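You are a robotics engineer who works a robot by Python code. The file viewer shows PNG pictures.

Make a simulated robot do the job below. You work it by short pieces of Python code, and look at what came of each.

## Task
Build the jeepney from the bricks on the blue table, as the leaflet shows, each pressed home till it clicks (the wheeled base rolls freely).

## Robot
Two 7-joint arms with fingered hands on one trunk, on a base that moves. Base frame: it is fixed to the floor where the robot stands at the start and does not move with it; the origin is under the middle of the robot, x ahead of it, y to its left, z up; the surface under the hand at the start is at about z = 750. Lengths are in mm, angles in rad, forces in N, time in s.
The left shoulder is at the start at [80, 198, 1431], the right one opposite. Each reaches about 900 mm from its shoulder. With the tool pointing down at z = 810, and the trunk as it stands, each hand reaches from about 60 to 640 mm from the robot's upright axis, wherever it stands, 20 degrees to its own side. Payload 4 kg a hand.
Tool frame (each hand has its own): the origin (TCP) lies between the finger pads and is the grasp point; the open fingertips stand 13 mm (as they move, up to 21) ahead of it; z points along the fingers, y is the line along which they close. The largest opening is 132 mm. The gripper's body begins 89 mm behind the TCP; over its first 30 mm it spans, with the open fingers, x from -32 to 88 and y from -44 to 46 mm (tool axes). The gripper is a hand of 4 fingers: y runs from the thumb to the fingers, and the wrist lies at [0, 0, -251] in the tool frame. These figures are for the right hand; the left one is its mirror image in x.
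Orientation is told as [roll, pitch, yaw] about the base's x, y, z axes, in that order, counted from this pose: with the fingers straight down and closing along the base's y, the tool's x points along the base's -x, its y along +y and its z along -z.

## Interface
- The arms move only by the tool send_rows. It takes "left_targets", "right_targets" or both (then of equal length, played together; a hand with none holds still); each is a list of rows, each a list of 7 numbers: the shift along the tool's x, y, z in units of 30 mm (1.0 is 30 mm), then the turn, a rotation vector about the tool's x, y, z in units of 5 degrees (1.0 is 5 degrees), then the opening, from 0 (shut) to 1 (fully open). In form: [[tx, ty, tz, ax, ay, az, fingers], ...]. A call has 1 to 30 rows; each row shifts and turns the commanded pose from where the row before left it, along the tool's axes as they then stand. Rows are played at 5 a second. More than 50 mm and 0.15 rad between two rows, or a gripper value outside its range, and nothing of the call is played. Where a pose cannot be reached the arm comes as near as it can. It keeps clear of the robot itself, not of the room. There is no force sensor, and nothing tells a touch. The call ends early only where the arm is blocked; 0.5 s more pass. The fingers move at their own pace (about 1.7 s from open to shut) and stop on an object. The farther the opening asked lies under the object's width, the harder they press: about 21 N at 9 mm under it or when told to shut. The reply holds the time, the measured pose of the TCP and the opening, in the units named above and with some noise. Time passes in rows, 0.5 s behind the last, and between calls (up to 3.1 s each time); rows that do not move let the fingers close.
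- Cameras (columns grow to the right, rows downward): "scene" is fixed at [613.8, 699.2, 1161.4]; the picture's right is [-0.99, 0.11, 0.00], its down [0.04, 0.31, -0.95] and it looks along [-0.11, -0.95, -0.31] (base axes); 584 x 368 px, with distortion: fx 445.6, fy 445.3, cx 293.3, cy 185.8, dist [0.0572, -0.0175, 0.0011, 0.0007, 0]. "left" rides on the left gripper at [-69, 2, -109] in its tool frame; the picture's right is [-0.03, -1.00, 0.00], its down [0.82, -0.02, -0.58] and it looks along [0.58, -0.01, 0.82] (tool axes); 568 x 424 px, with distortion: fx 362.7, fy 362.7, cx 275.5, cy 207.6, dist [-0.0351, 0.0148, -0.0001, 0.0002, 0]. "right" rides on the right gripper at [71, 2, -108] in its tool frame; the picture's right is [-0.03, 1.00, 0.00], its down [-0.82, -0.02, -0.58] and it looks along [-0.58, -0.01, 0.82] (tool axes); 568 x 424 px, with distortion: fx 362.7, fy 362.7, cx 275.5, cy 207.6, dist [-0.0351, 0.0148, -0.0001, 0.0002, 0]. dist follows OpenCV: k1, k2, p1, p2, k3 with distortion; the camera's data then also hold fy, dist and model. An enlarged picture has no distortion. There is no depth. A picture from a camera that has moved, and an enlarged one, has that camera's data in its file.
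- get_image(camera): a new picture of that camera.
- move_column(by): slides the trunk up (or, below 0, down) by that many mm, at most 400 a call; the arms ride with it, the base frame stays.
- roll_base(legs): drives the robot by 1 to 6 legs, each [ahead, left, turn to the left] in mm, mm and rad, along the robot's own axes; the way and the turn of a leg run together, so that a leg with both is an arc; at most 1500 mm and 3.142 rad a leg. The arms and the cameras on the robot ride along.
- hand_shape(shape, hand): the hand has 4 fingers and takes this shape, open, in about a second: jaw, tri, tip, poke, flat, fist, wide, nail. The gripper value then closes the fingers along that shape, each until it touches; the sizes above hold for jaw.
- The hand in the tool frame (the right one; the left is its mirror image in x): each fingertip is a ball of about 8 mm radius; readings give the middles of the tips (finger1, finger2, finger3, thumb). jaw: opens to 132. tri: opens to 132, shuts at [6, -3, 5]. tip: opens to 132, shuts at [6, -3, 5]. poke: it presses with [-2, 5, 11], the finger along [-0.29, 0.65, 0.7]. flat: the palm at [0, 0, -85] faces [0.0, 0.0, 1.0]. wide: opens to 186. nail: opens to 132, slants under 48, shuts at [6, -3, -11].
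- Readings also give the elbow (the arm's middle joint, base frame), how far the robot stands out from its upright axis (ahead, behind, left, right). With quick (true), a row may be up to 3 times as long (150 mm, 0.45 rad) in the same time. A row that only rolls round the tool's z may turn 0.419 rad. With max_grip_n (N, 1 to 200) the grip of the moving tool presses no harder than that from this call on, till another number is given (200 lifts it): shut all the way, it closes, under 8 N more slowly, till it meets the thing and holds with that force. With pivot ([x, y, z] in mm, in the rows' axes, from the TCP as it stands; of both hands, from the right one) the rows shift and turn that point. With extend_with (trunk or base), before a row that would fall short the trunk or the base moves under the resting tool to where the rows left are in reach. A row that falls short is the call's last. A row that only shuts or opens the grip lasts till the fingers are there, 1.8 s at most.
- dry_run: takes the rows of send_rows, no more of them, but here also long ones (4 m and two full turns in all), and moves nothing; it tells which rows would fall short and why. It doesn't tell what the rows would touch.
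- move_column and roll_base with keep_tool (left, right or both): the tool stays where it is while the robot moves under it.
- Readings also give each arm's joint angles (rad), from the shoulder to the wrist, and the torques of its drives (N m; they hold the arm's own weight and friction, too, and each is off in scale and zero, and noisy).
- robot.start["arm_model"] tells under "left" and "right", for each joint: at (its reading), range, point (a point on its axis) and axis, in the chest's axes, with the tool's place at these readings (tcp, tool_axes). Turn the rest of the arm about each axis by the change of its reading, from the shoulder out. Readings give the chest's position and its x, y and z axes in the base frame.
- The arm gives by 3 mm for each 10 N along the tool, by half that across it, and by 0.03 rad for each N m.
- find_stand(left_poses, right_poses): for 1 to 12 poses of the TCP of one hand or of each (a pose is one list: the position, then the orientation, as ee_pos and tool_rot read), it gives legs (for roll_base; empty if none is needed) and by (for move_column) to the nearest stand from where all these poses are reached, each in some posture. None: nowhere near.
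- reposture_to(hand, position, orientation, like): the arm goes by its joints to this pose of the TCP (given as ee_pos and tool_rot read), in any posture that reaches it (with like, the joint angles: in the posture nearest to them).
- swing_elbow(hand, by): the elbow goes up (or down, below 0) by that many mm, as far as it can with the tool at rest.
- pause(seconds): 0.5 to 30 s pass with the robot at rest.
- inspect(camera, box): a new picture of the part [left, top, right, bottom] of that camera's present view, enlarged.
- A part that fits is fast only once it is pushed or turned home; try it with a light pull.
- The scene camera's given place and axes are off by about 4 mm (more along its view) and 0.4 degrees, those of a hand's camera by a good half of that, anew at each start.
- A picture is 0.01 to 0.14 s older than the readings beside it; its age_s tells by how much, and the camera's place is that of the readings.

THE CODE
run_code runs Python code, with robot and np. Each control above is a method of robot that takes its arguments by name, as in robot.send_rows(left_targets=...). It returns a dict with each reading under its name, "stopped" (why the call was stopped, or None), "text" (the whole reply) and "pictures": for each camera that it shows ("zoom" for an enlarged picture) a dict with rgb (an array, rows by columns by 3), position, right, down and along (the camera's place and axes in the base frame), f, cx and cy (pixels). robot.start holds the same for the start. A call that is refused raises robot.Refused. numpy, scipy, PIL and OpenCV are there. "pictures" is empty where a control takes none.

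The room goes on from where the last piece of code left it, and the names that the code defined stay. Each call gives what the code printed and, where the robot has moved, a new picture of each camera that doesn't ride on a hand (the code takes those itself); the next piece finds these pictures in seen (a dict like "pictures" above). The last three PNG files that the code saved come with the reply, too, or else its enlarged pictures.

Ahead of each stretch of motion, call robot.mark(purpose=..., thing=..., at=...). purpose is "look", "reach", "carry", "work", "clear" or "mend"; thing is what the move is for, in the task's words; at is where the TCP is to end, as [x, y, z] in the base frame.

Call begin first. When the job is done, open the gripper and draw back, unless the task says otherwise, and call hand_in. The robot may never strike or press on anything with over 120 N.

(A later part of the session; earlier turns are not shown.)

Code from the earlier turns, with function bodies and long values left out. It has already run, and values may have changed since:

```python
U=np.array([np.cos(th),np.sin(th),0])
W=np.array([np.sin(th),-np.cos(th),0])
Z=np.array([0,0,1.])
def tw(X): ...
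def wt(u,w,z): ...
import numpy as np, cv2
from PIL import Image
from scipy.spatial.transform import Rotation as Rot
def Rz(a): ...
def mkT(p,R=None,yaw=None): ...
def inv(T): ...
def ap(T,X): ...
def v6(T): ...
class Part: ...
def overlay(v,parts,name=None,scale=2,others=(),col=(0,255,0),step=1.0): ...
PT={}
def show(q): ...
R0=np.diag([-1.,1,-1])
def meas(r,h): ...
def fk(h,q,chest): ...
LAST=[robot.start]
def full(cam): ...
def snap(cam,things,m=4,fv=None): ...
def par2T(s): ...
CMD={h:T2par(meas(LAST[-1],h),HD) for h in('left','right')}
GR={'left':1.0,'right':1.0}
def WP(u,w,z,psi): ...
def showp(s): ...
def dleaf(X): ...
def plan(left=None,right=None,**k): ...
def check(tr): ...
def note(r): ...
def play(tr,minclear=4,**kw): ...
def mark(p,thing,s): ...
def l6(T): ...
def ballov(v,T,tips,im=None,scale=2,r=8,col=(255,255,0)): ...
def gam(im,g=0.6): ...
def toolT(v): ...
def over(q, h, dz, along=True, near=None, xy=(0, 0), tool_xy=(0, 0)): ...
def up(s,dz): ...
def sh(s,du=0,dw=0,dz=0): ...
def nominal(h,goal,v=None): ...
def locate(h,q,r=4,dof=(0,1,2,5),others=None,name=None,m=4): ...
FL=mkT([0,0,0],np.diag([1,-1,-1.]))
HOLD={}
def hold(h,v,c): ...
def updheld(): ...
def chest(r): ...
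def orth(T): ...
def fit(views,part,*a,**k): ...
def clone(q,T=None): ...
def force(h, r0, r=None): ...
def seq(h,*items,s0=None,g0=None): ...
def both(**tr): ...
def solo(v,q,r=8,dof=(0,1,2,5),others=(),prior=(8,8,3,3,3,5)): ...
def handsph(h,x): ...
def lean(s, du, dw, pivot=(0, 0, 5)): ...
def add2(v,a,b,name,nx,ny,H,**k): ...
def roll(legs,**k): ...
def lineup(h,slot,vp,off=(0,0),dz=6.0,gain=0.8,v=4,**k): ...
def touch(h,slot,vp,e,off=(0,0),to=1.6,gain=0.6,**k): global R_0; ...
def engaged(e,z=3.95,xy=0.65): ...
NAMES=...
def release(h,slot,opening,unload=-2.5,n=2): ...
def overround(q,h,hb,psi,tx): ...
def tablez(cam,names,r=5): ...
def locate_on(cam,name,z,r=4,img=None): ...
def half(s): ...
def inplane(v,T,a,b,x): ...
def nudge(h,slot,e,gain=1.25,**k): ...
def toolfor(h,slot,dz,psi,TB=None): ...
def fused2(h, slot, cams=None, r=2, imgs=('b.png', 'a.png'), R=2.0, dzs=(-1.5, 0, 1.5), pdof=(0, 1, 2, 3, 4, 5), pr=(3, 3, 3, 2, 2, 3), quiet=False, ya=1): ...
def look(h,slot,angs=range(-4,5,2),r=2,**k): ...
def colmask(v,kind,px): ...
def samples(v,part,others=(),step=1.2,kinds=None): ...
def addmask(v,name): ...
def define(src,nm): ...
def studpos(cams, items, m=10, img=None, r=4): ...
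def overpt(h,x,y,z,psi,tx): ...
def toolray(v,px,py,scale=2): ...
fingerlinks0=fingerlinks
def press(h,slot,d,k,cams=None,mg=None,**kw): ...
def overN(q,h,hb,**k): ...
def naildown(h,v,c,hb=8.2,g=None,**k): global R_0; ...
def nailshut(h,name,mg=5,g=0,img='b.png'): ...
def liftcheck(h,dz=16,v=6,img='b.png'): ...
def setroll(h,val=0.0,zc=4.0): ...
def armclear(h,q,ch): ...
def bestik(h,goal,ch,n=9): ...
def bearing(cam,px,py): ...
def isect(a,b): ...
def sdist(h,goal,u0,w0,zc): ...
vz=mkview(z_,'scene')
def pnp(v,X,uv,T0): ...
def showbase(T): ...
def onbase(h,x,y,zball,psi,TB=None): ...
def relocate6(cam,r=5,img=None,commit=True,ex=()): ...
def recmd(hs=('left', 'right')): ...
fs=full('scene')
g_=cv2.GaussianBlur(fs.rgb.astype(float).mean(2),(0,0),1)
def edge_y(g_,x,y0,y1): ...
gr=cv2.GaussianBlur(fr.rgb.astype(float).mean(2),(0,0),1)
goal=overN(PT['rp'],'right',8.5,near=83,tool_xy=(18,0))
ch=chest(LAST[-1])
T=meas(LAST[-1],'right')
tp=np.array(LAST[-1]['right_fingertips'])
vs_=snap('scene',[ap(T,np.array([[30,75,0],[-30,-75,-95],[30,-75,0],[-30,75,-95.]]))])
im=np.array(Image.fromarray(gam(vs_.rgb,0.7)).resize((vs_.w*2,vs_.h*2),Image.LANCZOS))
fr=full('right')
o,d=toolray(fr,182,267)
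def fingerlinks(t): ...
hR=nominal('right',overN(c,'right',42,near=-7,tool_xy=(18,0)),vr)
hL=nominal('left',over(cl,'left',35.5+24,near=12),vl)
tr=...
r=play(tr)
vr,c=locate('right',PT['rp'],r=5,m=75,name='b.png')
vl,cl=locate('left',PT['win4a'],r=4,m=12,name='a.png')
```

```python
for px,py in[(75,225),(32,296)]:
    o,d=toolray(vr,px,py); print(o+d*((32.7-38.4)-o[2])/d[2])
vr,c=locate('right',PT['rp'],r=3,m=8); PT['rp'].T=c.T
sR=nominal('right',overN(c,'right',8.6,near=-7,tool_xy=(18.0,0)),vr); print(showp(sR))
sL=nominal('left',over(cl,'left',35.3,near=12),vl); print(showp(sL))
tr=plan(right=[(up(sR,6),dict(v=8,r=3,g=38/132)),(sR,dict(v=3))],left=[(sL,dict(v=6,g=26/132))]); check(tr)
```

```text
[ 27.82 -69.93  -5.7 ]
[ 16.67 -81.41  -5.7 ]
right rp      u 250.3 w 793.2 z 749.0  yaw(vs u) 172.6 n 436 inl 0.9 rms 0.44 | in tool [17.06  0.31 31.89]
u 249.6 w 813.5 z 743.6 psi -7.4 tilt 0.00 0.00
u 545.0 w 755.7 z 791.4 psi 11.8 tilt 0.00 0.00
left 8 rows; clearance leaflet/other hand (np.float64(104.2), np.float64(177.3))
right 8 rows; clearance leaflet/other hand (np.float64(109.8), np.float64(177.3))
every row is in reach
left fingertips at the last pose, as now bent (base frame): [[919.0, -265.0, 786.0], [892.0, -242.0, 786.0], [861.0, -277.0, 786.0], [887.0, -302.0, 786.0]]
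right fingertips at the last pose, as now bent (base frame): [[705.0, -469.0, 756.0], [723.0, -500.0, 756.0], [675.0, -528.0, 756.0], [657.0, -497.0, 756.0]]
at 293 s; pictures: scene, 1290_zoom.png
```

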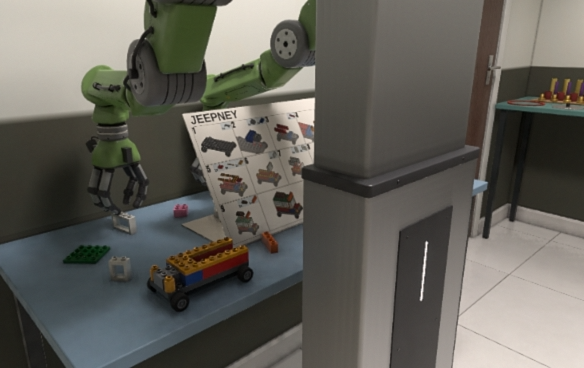

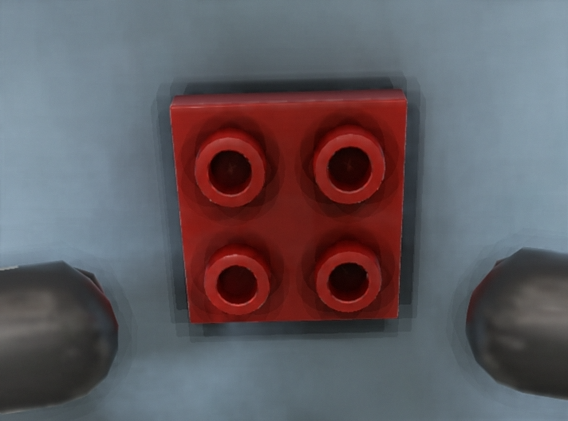

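```python
R_0=LAST[-1]; r=play(tr)
print(r['right_fingertips'],force('right',R_0),r['right_joint angles'],armclear('right',np.array(r['right_joint angles']),chest(r))[0])
vr,c=locate('right',PT['rp'],r=4,m=30,name='b.png'); PT['rp'].T=c.T
vl,cl=locate('left',PT['win4a'],r=3,m=12,name='a.png'); PT['win4a'].T=cl.T; print(r['left_fingertips'])
```

```text
t 294.7 left u 546.2 w 753.9 z 790.7 psi 11.9 tilt 0.10 -0.24 | err [ 1.22 -1.87 -0.68  0.11  0.1  -0.24] open 27.3 q7 -1.81 chest 1423
t 294.7 right u 248.9 w 814.8 z 747.3 psi -7.5 tilt -0.02 -0.08 | err [-0.62  1.31  3.68 -0.04 -0.02 -0.08] open 39.1 q7 -0.93 chest 1423
[[17.8, 27.1, -10.4], [-18.3, 27.3, -11.0], [-18.0, -26.5, -11.5], [17.5, -26.4, -11.2]] [ 0.12 -1.35  4.51] [-0.14, 0.41, 0.262, 0.468, 0.377, -1.34, -0.925] 24.01421513903135
right rp      u 250.6 w 794.1 z 748.8  yaw(vs u) 172.6 n 435 inl 0.78 rms 0.39 | in tool [18.39 -0.52 -0.98]
left win4a   u 547.1 w 753.6 z 749.7  yaw(vs u) 102.0 n 517 inl 0.78 rms 0.34 | in tool [-0.21 -0.33 40.45]
[[-17.1, 21.1, 5.7], [18.1, 21.2, 4.7], [18.2, -20.9, 5.3], [-17.7, -21.0, 4.8]]
at 295 s; pictures: scene, b.png, a.png
```

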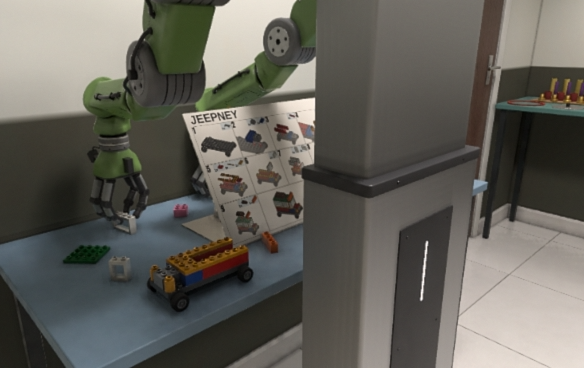

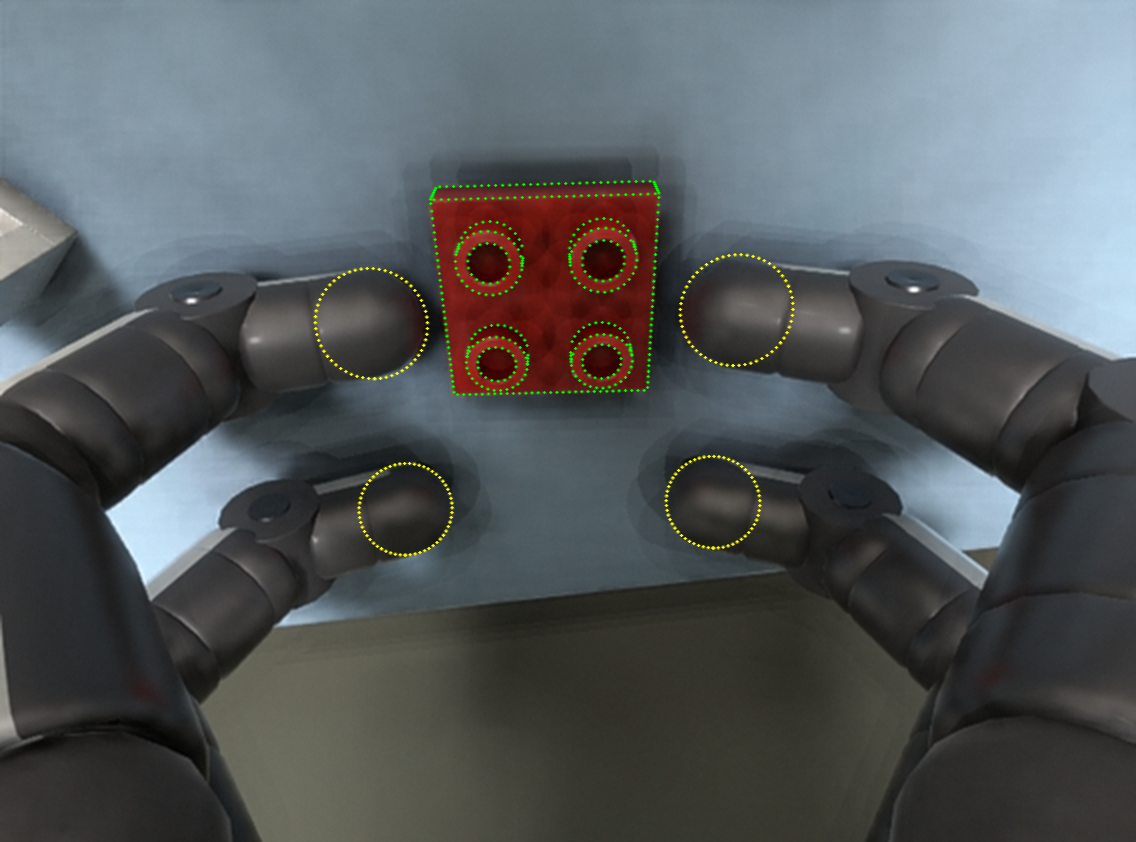

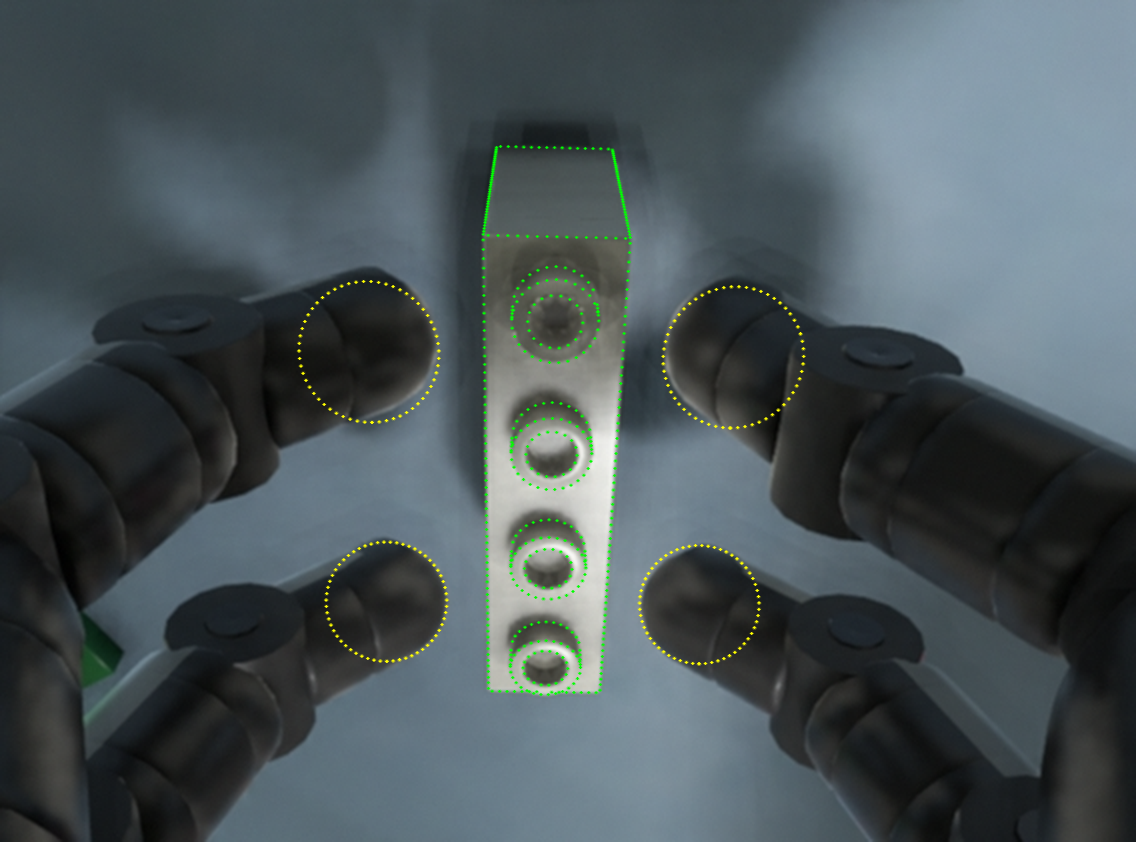

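```python
mark('reach',NAMES['screen'],CMD['left'])
r=play(both(left=seq('left',('grip',6,2),('wait',1))),max_grip_n=200); print(r['left_fingertips'])
vl,cl=locate('left',PT['win4a'],r=2,m=12,name='a.png',dof=range(6)); hold('left',vl,cl); print(v6(HOLD['left'][1]@FL))
mark('reach',NAMES['rp'],CMD['right'])
v,c=nailshut('right','rp',mg=4.5,g=14)
```

```text
t 296.1 left u 546.4 w 753.8 z 790.8 psi 11.9 tilt 0.10 -0.24 | err [ 1.42 -1.96 -0.58  0.11  0.1  -0.24] open 16.3 q7 -1.81 chest 1423
[[-17.7, 13.1, 3.6], [17.8, 11.7, 3.8], [18.4, -12.9, 3.3], [-16.8, -12.9, 3.8]]
left win4a   u 547.3 w 753.6 z 751.1  yaw(vs u) 102.3 n 512 inl 0.72 rms 0.37 | in tool [-0.32 -0.29 39.11]
[-0.32 -0.29 39.11  0.14  0.18 -0.34]
t 297.3 right u 249.8 w 813.4 z 747.1 psi -7.5 tilt 0.05 0.03 | err [ 0.18 -0.09  3.48 -0.04  0.05  0.03] open 26.1 q7 -0.93 chest 1423
[[17.9, 22.0, -11.2], [-18.7, 16.7, -11.6], [-18.2, -18.3, -13.0], [17.5, -22.4, -10.8]] [-0.08 -0.9   4.4 ]
right rp      u 251.4 w 793.5 z 749.1  yaw(vs u) 173.1 n 434 inl 0.74 rms 0.41 | in tool [18.54  0.38 -1.7 ]
   in tool [ 18.54   0.38  -1.7   -0.4   -0.33 -90.46]
at 297 s; pictures: scene, a.png, b.png
```

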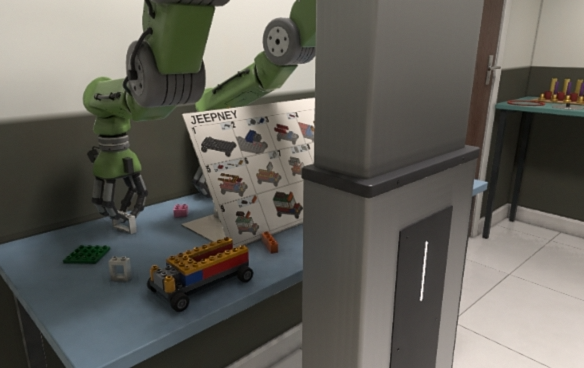

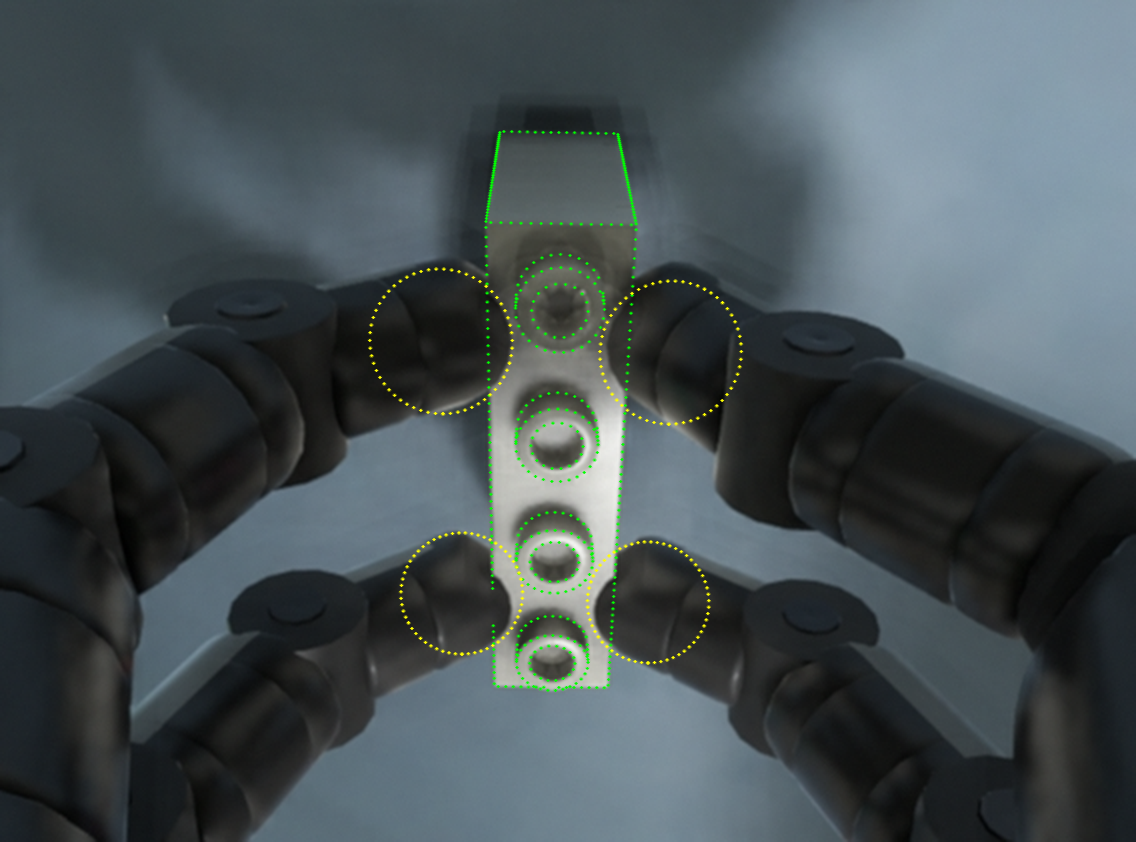

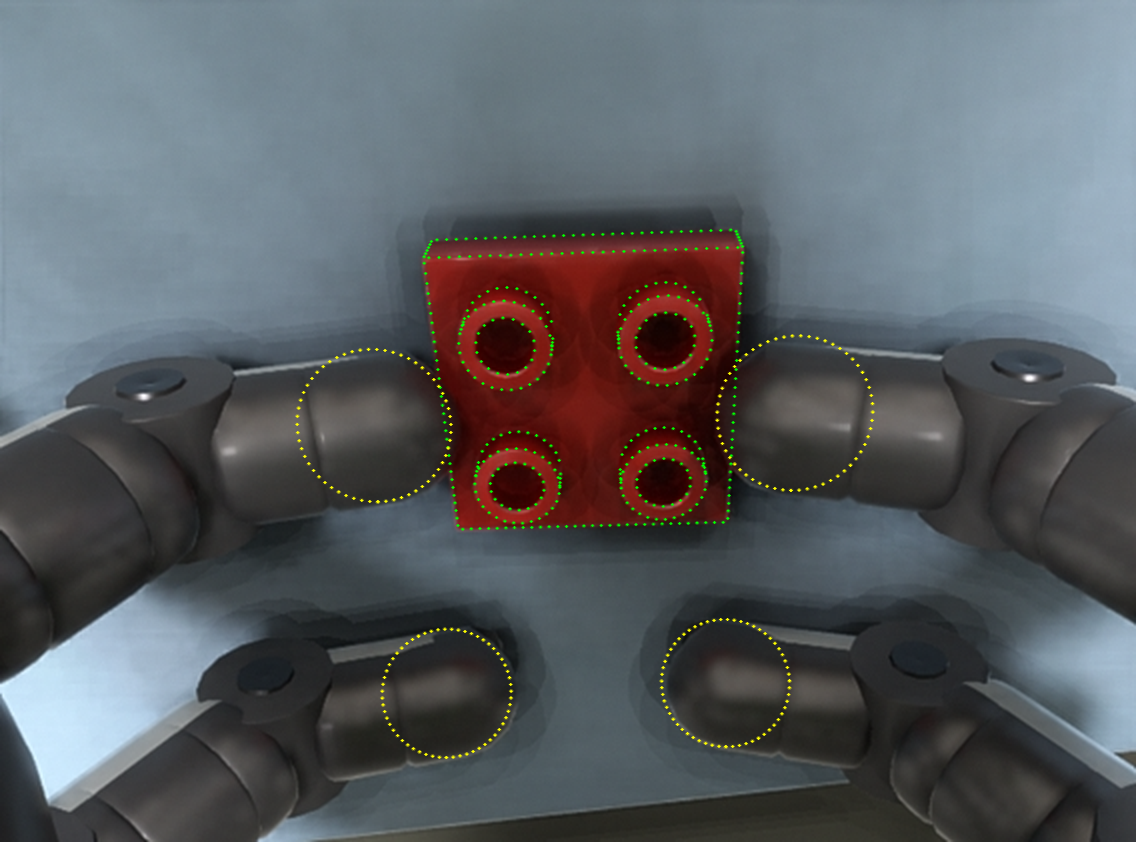

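```python
mark('carry',NAMES['rp'],toolfor('right','rp',0,90))
v,c=liftcheck('right',18)
```

```text
t 298.7 right u 249.5 w 813.4 z 762.9 psi -7.5 tilt 0.05 0.03 | err [-0.04 -0.13  1.28 -0.04  0.05  0.03] open 21.5 q7 -0.89 chest 1423
[[17.9, 20.7, -10.0], [-17.7, 13.9, -13.1], [-17.8, -14.8, -12.7], [17.3, -19.9, -10.8]]
right rp      u 251.7 w 792.3 z 760.8  yaw(vs u) 172.7 n 436 inl 0.78 rms 0.35 | in tool [18.21  0.5   3.5 ]
   in tool [ 18.21   0.5    3.5    1.3    1.11 -90.21] rose 11.732339791292816
at 299 s; pictures: scene, b.png
```

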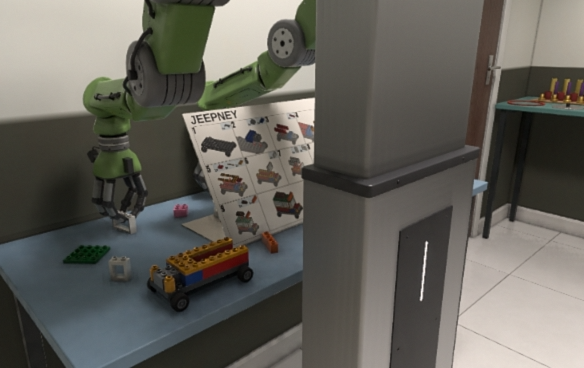

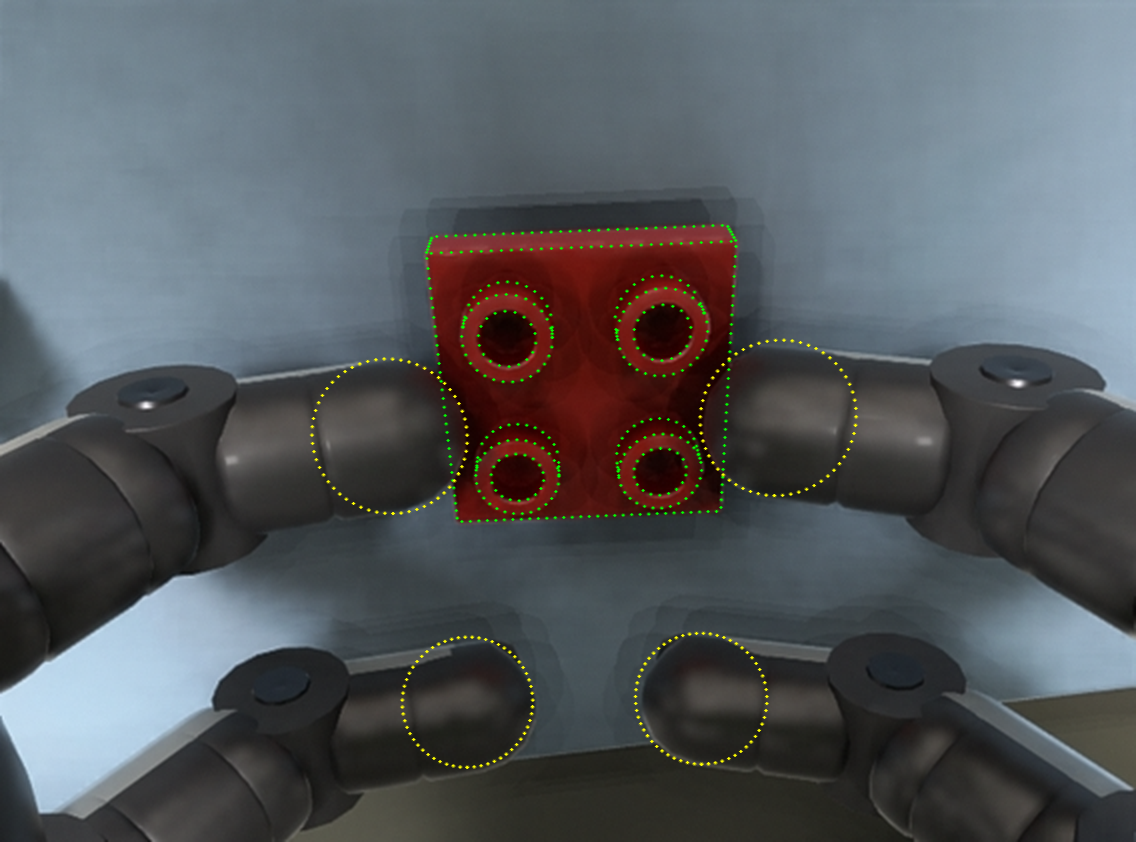

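```python
tr=plan(right=[(up(CMD['right'],60),dict(v=16,r=20)),(WP(252,805,1066,-7.4),dict(v=26))],left=[(up(CMD['left'],70),dict(v=16,r=35)),(WP(815,711,930,5),dict(v=30))],ramp=3); check(tr)
r=play(tr); print(r['right_fingertips'],r['left_fingertips'])
updheld(); v,c=locate('right',PT['rp'],r=3,name='b.png',m=20,dof=range(6)); print(v6(inv(toolT(v))@c.T@FL)); hold('right',v,c)
v,c=locate('left',PT['win4a'],r=2,m=12,name='a.png',dof=range(6)); hold('left',v,c); print(v6(HOLD['left'][1]@FL))
```

```text
left 17 rows; clearance leaflet/other hand (np.float64(104.9), np.float64(188.5))
right 17 rows; clearance leaflet/other hand (np.float64(58.1), np.float64(188.5))
every row is in reach
left fingertips at the last pose, as now bent (base frame): [[1099.0, -78.0, 927.0], [1074.0, -52.0, 927.0], [1056.0, -69.0, 927.0], [1080.0, -95.0, 927.0]]
right fingertips at the last pose, as now bent (base frame): [[695.0, -463.0, 1078.0], [707.0, -498.0, 1081.0], [682.0, -513.0, 1081.0], [660.0, -484.0, 1079.0]]
t 302.9 left u 815.7 w 708.0 z 930.7 psi 5.1 tilt 0.11 -0.29 | err [ 0.67 -2.95  0.7   0.09  0.11 -0.29] open 16.3 q7 -2.87 chest 1423
t 302.9 right u 252.4 w 804.3 z 1068.5 psi -7.5 tilt 0.05 0.03 | err [ 0.41 -0.72  2.5  -0.06  0.05  0.03] open 13.9 q7 -0.29 chest 1423
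[[18.9, 15.5, -10.9], [-17.8, 15.2, -11.5], [-18.1, -15.1, -11.1], [17.3, -14.6, -11.1]] [[-17.7, 13.1, 3.6], [17.8, 11.7, 3.8], [18.4, -12.9, 3.3], [-16.8, -12.9, 3.8]]
right rp      u 260.9 w 785.8 z 1064.5  yaw(vs u) 179.6 n 360 inl 0.25 rms 0.37 | in tool [17.37  7.48  3.97]
[ 17.37   7.48   3.97   1.51   0.72 -96.9 ]
left win4a   u 816.2 w 709.7 z 891.4  yaw(vs u) 95.7 n 509 inl 0.71 rms 0.4 | in tool [-0.47 -0.5  39.19]
[-0.47 -0.5  39.19  0.29  0.09 -0.39]
at 303 s; pictures: scene, b.png, a.png
```

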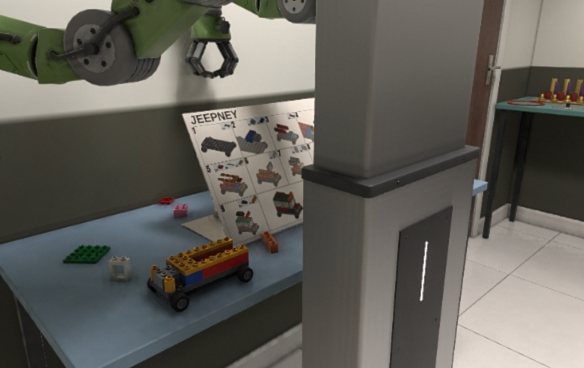

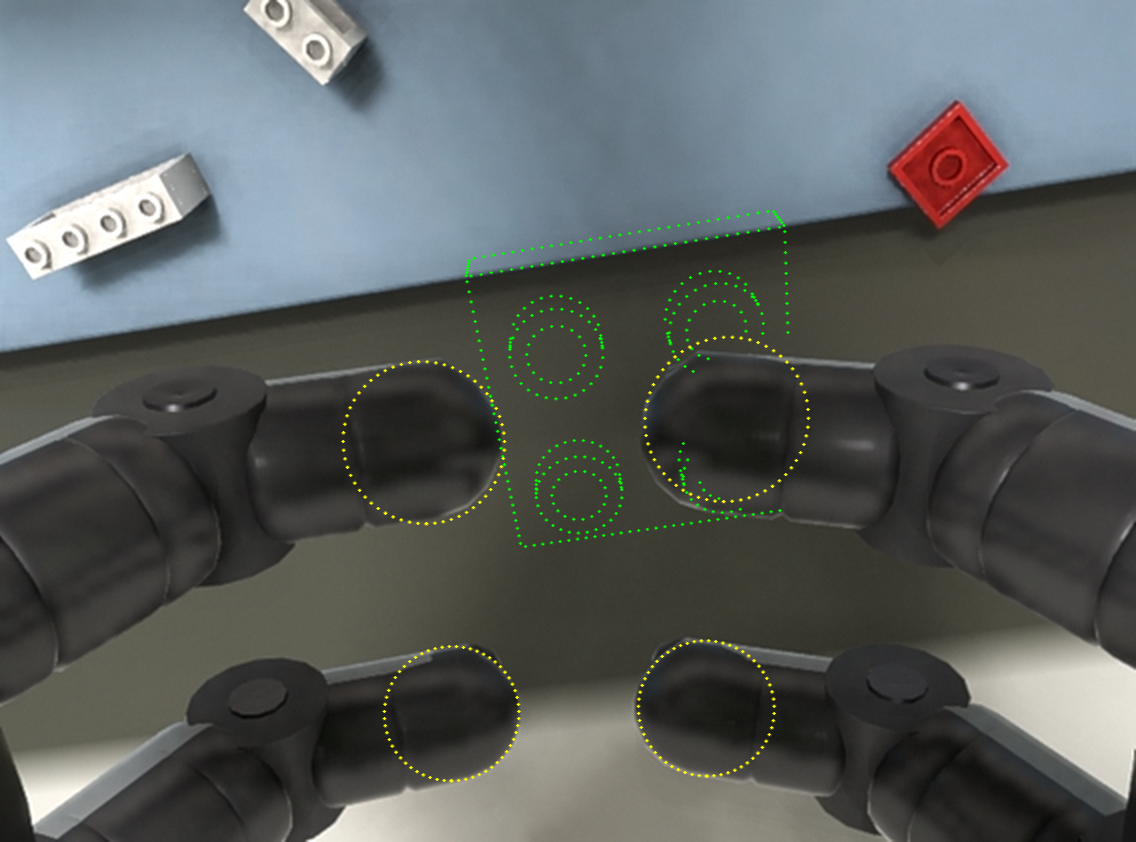

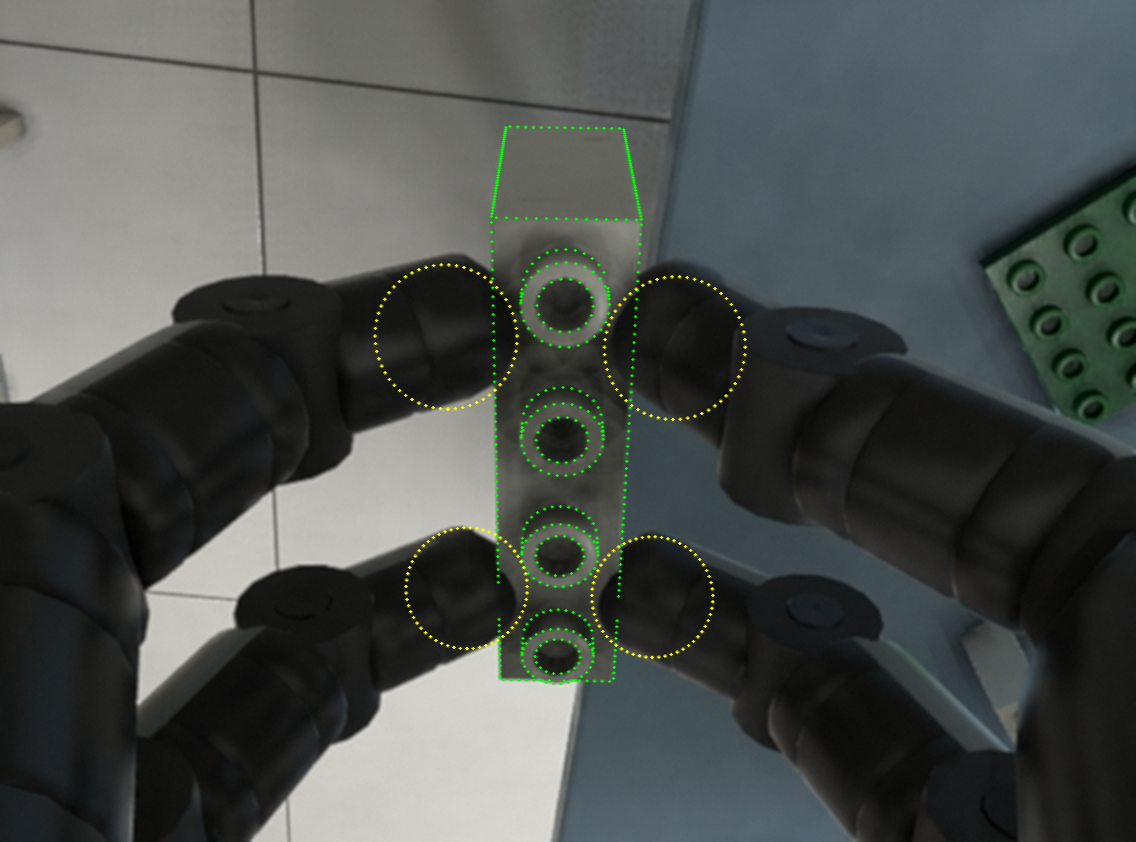

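```python
HOLD.pop('right',None)
fr=full('right'); X0=fr.hit(*v.proj(np.array([v.hit(0,0,759)]))[0],759) if False else None
vv=snap('right',[np.array([wt(370,820,750),wt(440,880,765)])])
im=gam(vv.rgb,0.7); Image.fromarray(im).resize((vv.w*2,vv.h*2),Image.LANCZOS).save('b.png')
m=colmask(vv,'r',0); ys,xs=np.nonzero(m); print(tw(vv.hit(xs.mean(),ys.mean(),758)))
vs_=snap('scene',[np.array([wt(370,820,750),wt(440,880,765),wt(404,753,750)])]); Image.fromarray(gam(vs_.rgb,0.7)).resize((vs_.w*2,vs_.h*2),Image.LANCZOS).save('a.png')
locate_on('scene','pink',748.2,r=4); locate('right',PT['win2b'],r=5); locate('right',PT['win4c'],r=5)
```

```text
[387.55 848.03 758.  ]
scene pink    u 404.1 w 753.7 z 748.2  yaw(vs u) 52.9 n 481 inl 0.82 rms 0.34 | in tool 
right win2b   u 166.6 w 765.6 z 747.0  yaw(vs u) -53.1 n 265 inl 0.88 rms 0.31 | in tool [ 25.62 -88.36 321.55]
right win4c   u 75.3 w 815.1 z 748.9  yaw(vs u) -168.8 n 620 inl 0.85 rms 0.32 | in tool [ -35.1  -172.63  319.76]
at 303 s; pictures: b.png, a.png
```

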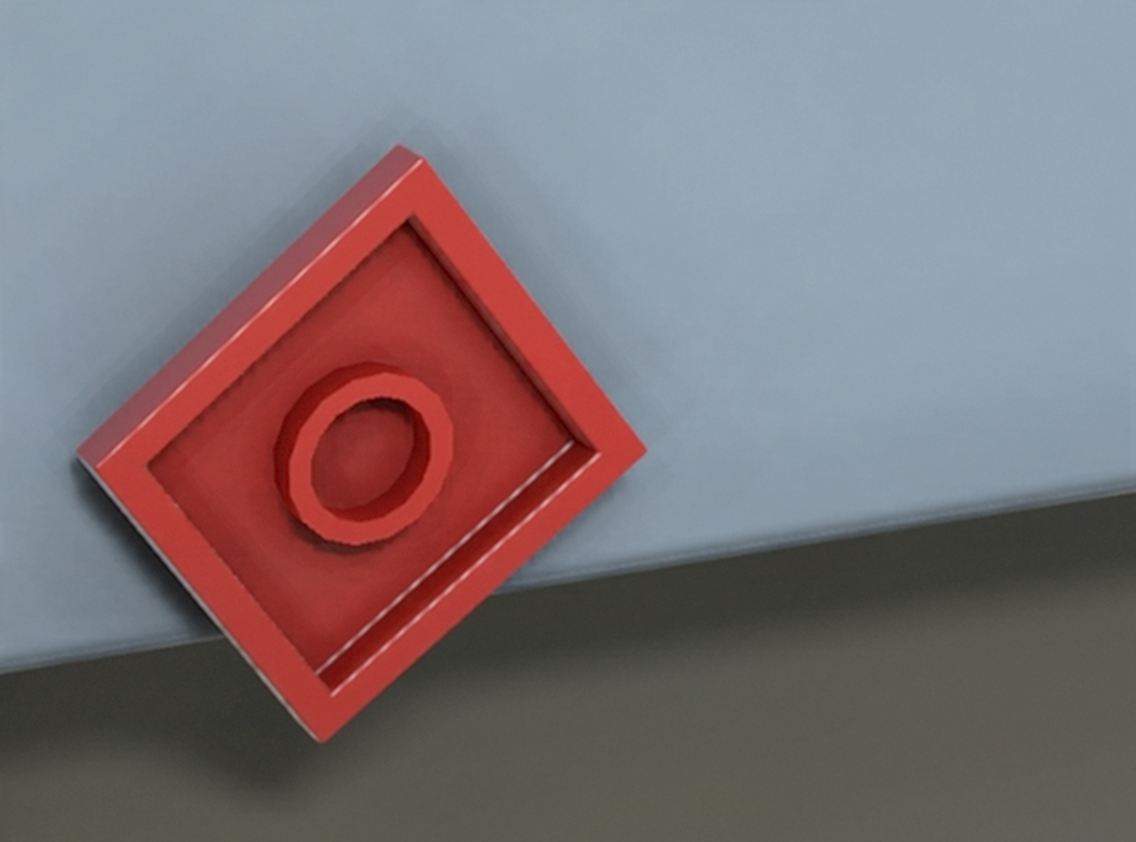

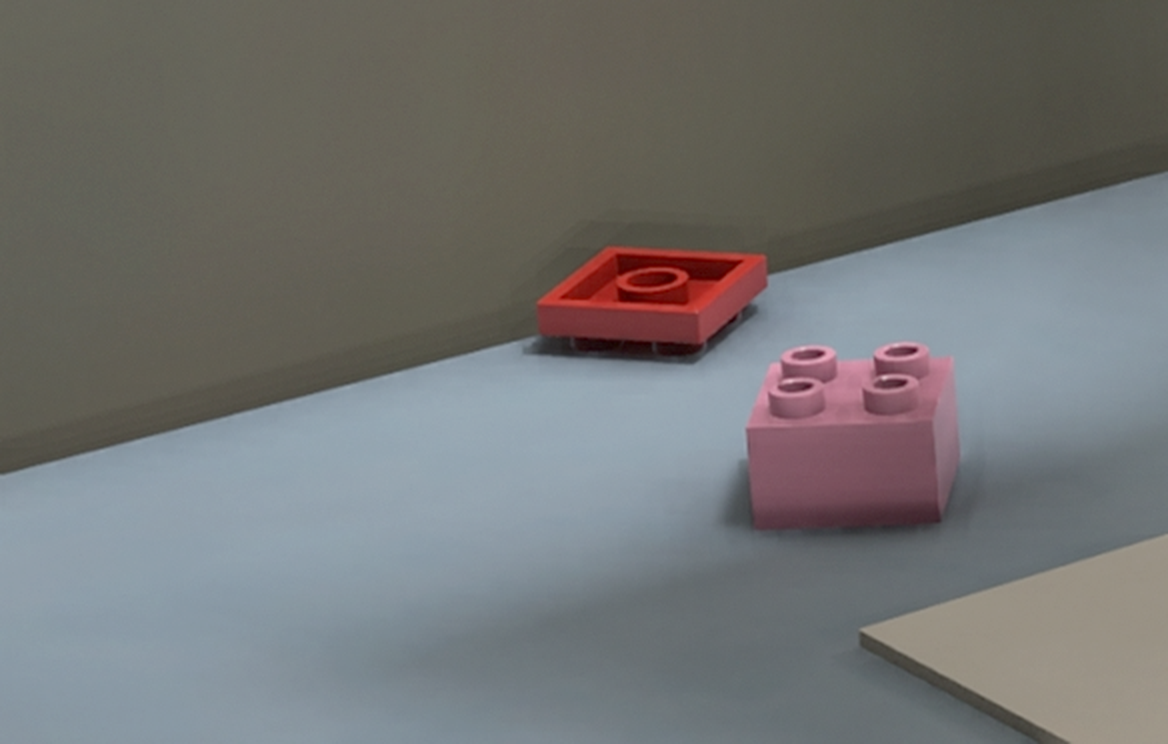

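```python
class Under(Part):
    # a plate seen from below: frame z=0 at the face with the studs, z=H at the open face
    def studs(s): return np.zeros((0,2))
    def edges(s,c,step=1.2):
        X,D,K=Part.edges(s,c,step); X=[X];D=[D];K=[K]; a=s.half()[0]-3.0
        n=int(2*a/step); t=(np.arange(n)+.5)/n*2*a-a
        for g in(1,-1):
            X+=[np.stack([t,0*t+g*a,0*t+s.H],1),np.stack([0*t+g*a,t,0*t+s.H],1)]; D+=[np.tile([1.,0,0],(n,1)),np.tile([0,1.,0],(n,1))]; K+=[np.full(n,0)]*2
        for r_ in(6.5,4.75):
            n2=int(2*np.pi*r_/step); t2=np.arange(n2)/n2*2*np.pi; X.append(np.stack([r_*np.cos(t2),r_*np.sin(t2),0*t2+s.H],1)); D.append(np.stack([-np.sin(t2),np.cos(t2),0*t2],1)); K.append(np.full(n2,3))
        return np.vstack(X),np.vstack(D),np.concatenate(K)
    def occl(s,Xw,cw,m=-0.12):
        Ti=inv(s.T); X=ap(Ti,Xw); c=ap(Ti,cw); d=c-X; d[np.abs(d)<1e-9]=1e-9; a,b=s.half()
        lo=np.array([-a-m,-b-m,-m]);hi=np.array([a+m,b+m,s.H+m]); t0=(lo-X)/d;t1=(hi-X)/d
        tn=np.minimum(t0,t1).max(1);tf=np.maximum(t0,t1).min(1); return (tf>np.maximum(tn,0))&(tn<1)
cs=[vv.hit((px+.5)/2-.5,(py+.5)/2-.5,749+10.4) for px,py in[(422,160),(647,452),(322,742),(97,467)]]; print([tw(x) for x in cs],[np.linalg.norm(cs[i]-cs[i-1]) for i in range(4)])
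d_=cs[1]-cs[0]; rpu=Under('rpu',2,2,6.4,mkT(np.mean(cs,0)-6.4*Z,yaw=np.arctan2(d_[1],d_[0]))); s=fit([vv],rpu,dof=(0,1,2,5),rngs=(0.8,0.6,0.4,0.3)); print(s,show(rpu)); overlay(vv,[rpu],'b.png')
def toolM(p,z,x): z=np.array(z,float); x=np.array(x,float); return mkT(p,np.stack([x,np.cross(z,x),z],1))
def longrows(T0,T1,g,n=12):
    from scipy.spatial.transform import Slerp
    sl=Slerp([0,1],Rot.from_matrix([T0[:3,:3],T1[:3,:3]])); rows=[];T=T0
    for t in np.linspace(0,1,n+1)[1:]:
        N=mkT(T0[:3,3]+(T1[:3,3]-T0[:3,3])*t,sl(t).as_matrix()); D=inv(T)@N; rows.append([float(y) for y in np.r_[D[:3,3]/30,np.degrees(Rot.from_matrix(D[:3,:3]).as_rotvec())/5,g]]); T=N
    return rows
M=wt(385,276+385,1120)
TR=toolM(M+18*Z+U*(-5+3),U,-Z)
for xl in(-W,W):
    TL=toolM(M-18*xl+U*(5-3),-U,xl)
    try: print(tw(xl),robot.dry_run(left_targets=longrows(par2T(CMD['left']),TL,0.2,24),right_targets=longrows(par2T(CMD['right']),TR,0.3,24))['text'])
    except Exception as ex_: print(ex_)
```

```text
[array([390.48, 827.1 , 759.4 ]), array([409.59, 851.69, 759.4 ]), array([384.84, 870.71, 759.4 ]), array([365.95, 846.01, 759.4 ])] [np.float64(30.975631494078016), np.float64(31.144086612996908), np.float64(31.209779274471085), np.float64(31.096274300234427)]
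{'n': 373, 'inl': 0.88, 'rms': 0.4, 'sd': array([0.1 , 0.02, 0.24, 0.06])} rpu     u 388.2 w 849.3 z 751.2  yaw(vs u) -52.3
[-0. -1. -0.] left hand would fall short: row 16, 17, 18, 19, 20, 21, 22, 23, 24 (row 16: joint 5, 6 at its end (1 is at the shoulder); short by 14.0 mm and 0.052 rad; another posture of the arm reaches the last pose; with extend_with the robot looks for a place from which the rows are in reach)
left fingertips at the last pose, as now bent (base frame): [[724.0, -323.0, 1106.0], [702.0, -295.0, 1107.0], [702.0, -295.0, 1132.0], [724.0, -323.0, 1132.0]]
right fingertips at the last pose, as now bent (base frame): [[686.0, -290.0, 1122.0], [686.0, -290.0, 1158.0], [704.0, -314.0, 1158.0], [704.0, -314.0, 1122.0]]
[0. 1. 0.] left hand would fall short: row 8, 9, 10, 11, 12, 13, 14, 15, 16, 17, 18, 19, 20, 21, 22, 23, 24 (row 8: joint 4, 6 at its end (1 is at the shoulder); short by 20.0 mm and 0.14 rad; another posture of the arm reaches the last pose; with extend_with the robot looks for a place from which the rows are in reach)
left fingertips at the last pose, as now bent (base frame): [[681.0, -266.0, 1132.0], [703.0, -295.0, 1131.0], [703.0, -295.0, 1106.0], [681.0, -266.0, 1106.0]]
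right fingertips at the last pose, as now bent (base frame): [[686.0, -290.0, 1122.0], [686.0, -290.0, 1158.0], [704.0, -314.0, 1158.0], [704.0, -314.0, 1122.0]]
at 303 s; pictures: scene, b.png
```

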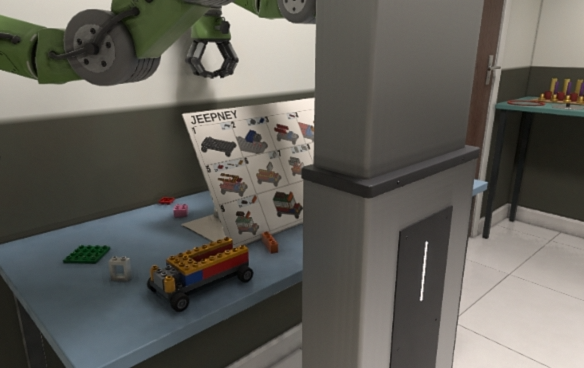

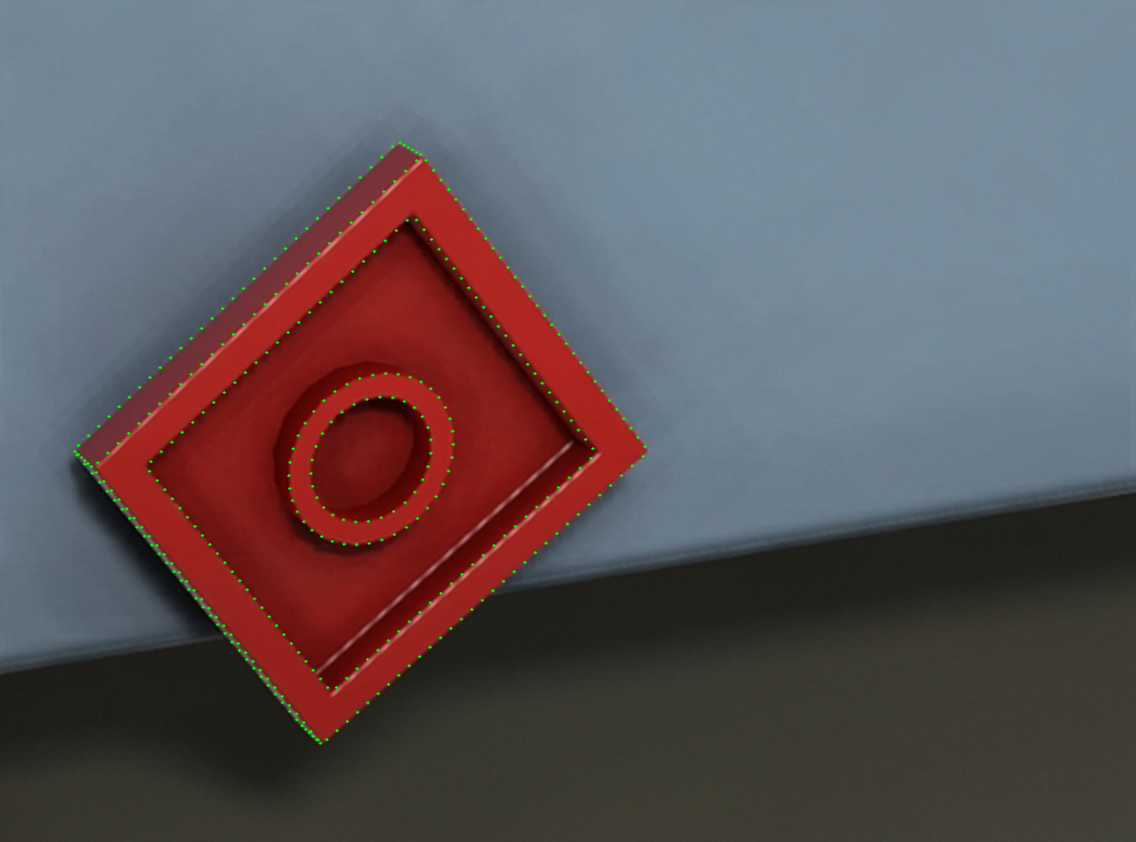

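```python
clone0=clone
def clone(q,T=None): return type(q)(q.name,q.nx,q.ny,q.H,orth(q.T if T is None else T),q.rnd,q.bottom)
o_=vv.T[:3,3]; d_=rpu.T[:3,3]-o_; rpu.T[:3,3]=o_+d_*(749+4.03-o_[2])/d_[2]; fit([vv],rpu,dof=(0,1,5),rngs=(0.6,0.4,0.3)); print(show(rpu))
PT['rpu']=rpu; RP=PT.pop('rp')
print('fin',tw(vz.hit((297+.5)/2-.5,(205+.5)/2-.5,751)),'plate corner',tw(vz.hit((47+.5)/2-.5,(270+.5)/2-.5,751)))
def tippose(u,w,zball,psi,dw,tx=-18):
    s=WP(u,w,zball+5,psi); s[:3]-=(Rz(s[3])@R0)@np.array([tx,0,0.]); return lean(s,0,dw,pivot=(tx,0,14))
ch=chest(LAST[-1])
def pinkd(X,r):
    Y=ap(inv(PT['pink'].T),X)-[0,0,11.6]; return (np.linalg.norm(np.maximum(np.abs(Y)-[16,16,11.6],0),axis=1)-r).min()
zb=749+10.4+8.5
for s,g in[(tippose(388,848.5,zb,-7.4,-10),7),(tippose(335,832,zb,-7.4,-4),7),(tippose(305,808,zb,-7.4,5),7),(tippose(280,786,zb,-7.4,12),7),(tippose(280,786,759.2,37.6,0,18),42)]:
    X_,r_=handsph('right',np.r_[s,g/132]); Xt=np.array([tw(x) for x in X_]); o=bestik('right',s,ch,9)
    print(showp(s),'| wall %.0f table %.0f pink %.0f leaf %.0f minw %.0f'%((875-Xt[:,1]-r_).min(),(Xt[:,2]-r_).min()-749,pinkd(X_,r_),(dleaf(X_)-r_).min(),(Xt[:,1]-r_).min()),[(round(x[0]),np.round(x[1][2:4],2).tolist()) for x in o if x[1][2]>0])
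```

```text
rpu     u 387.6 w 848.8 z 753.0  yaw(vs u) -52.2
fin [356.01 683.24 751.  ] plate corner [439.66 691.1  751.  ]
u 390.3 w 828.5 z 769.6 psi -7.4 tilt -7.97 -6.04 | wall 12 table 3 pink 28 leaf 83 minw 714 [(18, [0.1, 0.65]), (27, [0.35, 0.39]), (41, [0.52, 0.04])]
u 337.3 w 813.2 z 771.6 psi -7.4 tilt -3.19 -2.41 | wall 15 table 7 pink 30 leaf 94 minw 710 [(18, [0.1, 0.78]), (25, [0.35, 0.55]), (40, [0.6, 0.19]), (46, [0.67, 0.04])]
u 307.3 w 791.4 z 774.4 psi -7.4 tilt 3.99 3.02 | wall 17 table 10 pink 39 leaf 98 minw 706 [(28, [0.1, 0.73]), (37, [0.35, 0.49]), (58, [0.62, 0.04]), (59, [0.6, 0.04])]
u 282.3 w 771.5 z 776.3 psi -7.4 tilt 9.57 7.24 | wall 7 table 9 pink 59 leaf 90 minw 702 [(34, [0.1, 0.67]), (45, [0.35, 0.41]), (64, [0.53, 0.04])]
u 291.0 w 800.3 z 764.2 psi 37.6 tilt 0.00 0.00 | wall 17 table 1 pink 44 leaf 99 minw 720 [(13, [0.1, 0.8]), (20, [0.35, 0.58]), (35, [0.6, 0.23]), (44, [0.69, 0.04])]
at 303 s; pictures: none, as the robot has not moved
```

```python
D0=tippose(387.6,848.3,zb,-7.2,-10)
mark('mend',NAMES['rp'],D0)
r=robot.hand_shape(shape='jaw',hand='right'); note(r); GR['right']=1.0; print(r['right_fingertips'])
hov=up(D0,22)
tr=plan(right=[(sh(hov,-15,-3,90),dict(v=30,g=12/132,r=50)),(hov,dict(v=16,g=7/132))]); check(tr)
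print(min((875-np.array([tw(x)[1] for x in handsph('right',x)[0]])-handsph('right',x)[1]).min() for x in tr['right']))
r=play(tr,max_grip_n=6); print(r['right_fingertips'],r['right_joint angles'],armclear('right',np.array(r['right_joint angles']),chest(r))[0])
def locU(h,r=4,img='b.png',dof=(0,1,2,5),m=20):
    q=PT['rpu']; fv=full(h); v=snap(h,[q],m=m,fv=fv); addmask(v,'rpu'); c,s=solo(v,q,r=r,dof=dof,prior=(8,8,3,3,3,8)); print(h,show(c),s['inl'],s['n'],'in tool',v6(inv(toolT(v))@c.T@FL) if h!='scene' else '')
    if img:
        im=overlay(v,[c]); 
        if h!='scene': im=ballov(v,toolT(v),LAST[-1][h+'_fingertips'],im)
        Image.fromarray(im).save(img)
    return v,c
v,c=locU('right')
```

```text
[[18.1, 72.2, 5.9], [-17.9, 72.0, 5.4], [-18.4, -71.9, 5.8], [18.0, -70.4, 7.3]]
right 15 rows; clearance leaflet/other hand (np.float64(53.2), np.float64(336.6))
every row is in reach
right fingertips at the last pose, as now bent (base frame): [[865.0, -374.0, 787.0], [883.0, -405.0, 793.0], [756.0, -478.0, 790.0], [741.0, -446.0, 782.0]]
12.428010812730804
t 307.4 right u 389.9 w 826.7 z 792.6 psi -7.4 tilt -8.07 -5.98 | err [-0.   -1.6   1.01 -0.21 -0.1   0.06] open 7.5 q7 -0.59 chest 1419
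[[18.5, 6.8, 2.5], [-17.7, 6.4, 4.6], [-17.9, -6.9, 4.1], [18.8, -10.2, 4.3]] [-0.445, 0.307, 0.419, 0.572, 0.297, -1.346, -0.59] 30.43843458847597
right rpu     u 387.5 w 850.0 z 753.2  yaw(vs u) -52.5 0.84 280 in tool [-17.16   0.84  43.63  12.42   3.35 134.65]
at 307 s; pictures: scene, b.png
```

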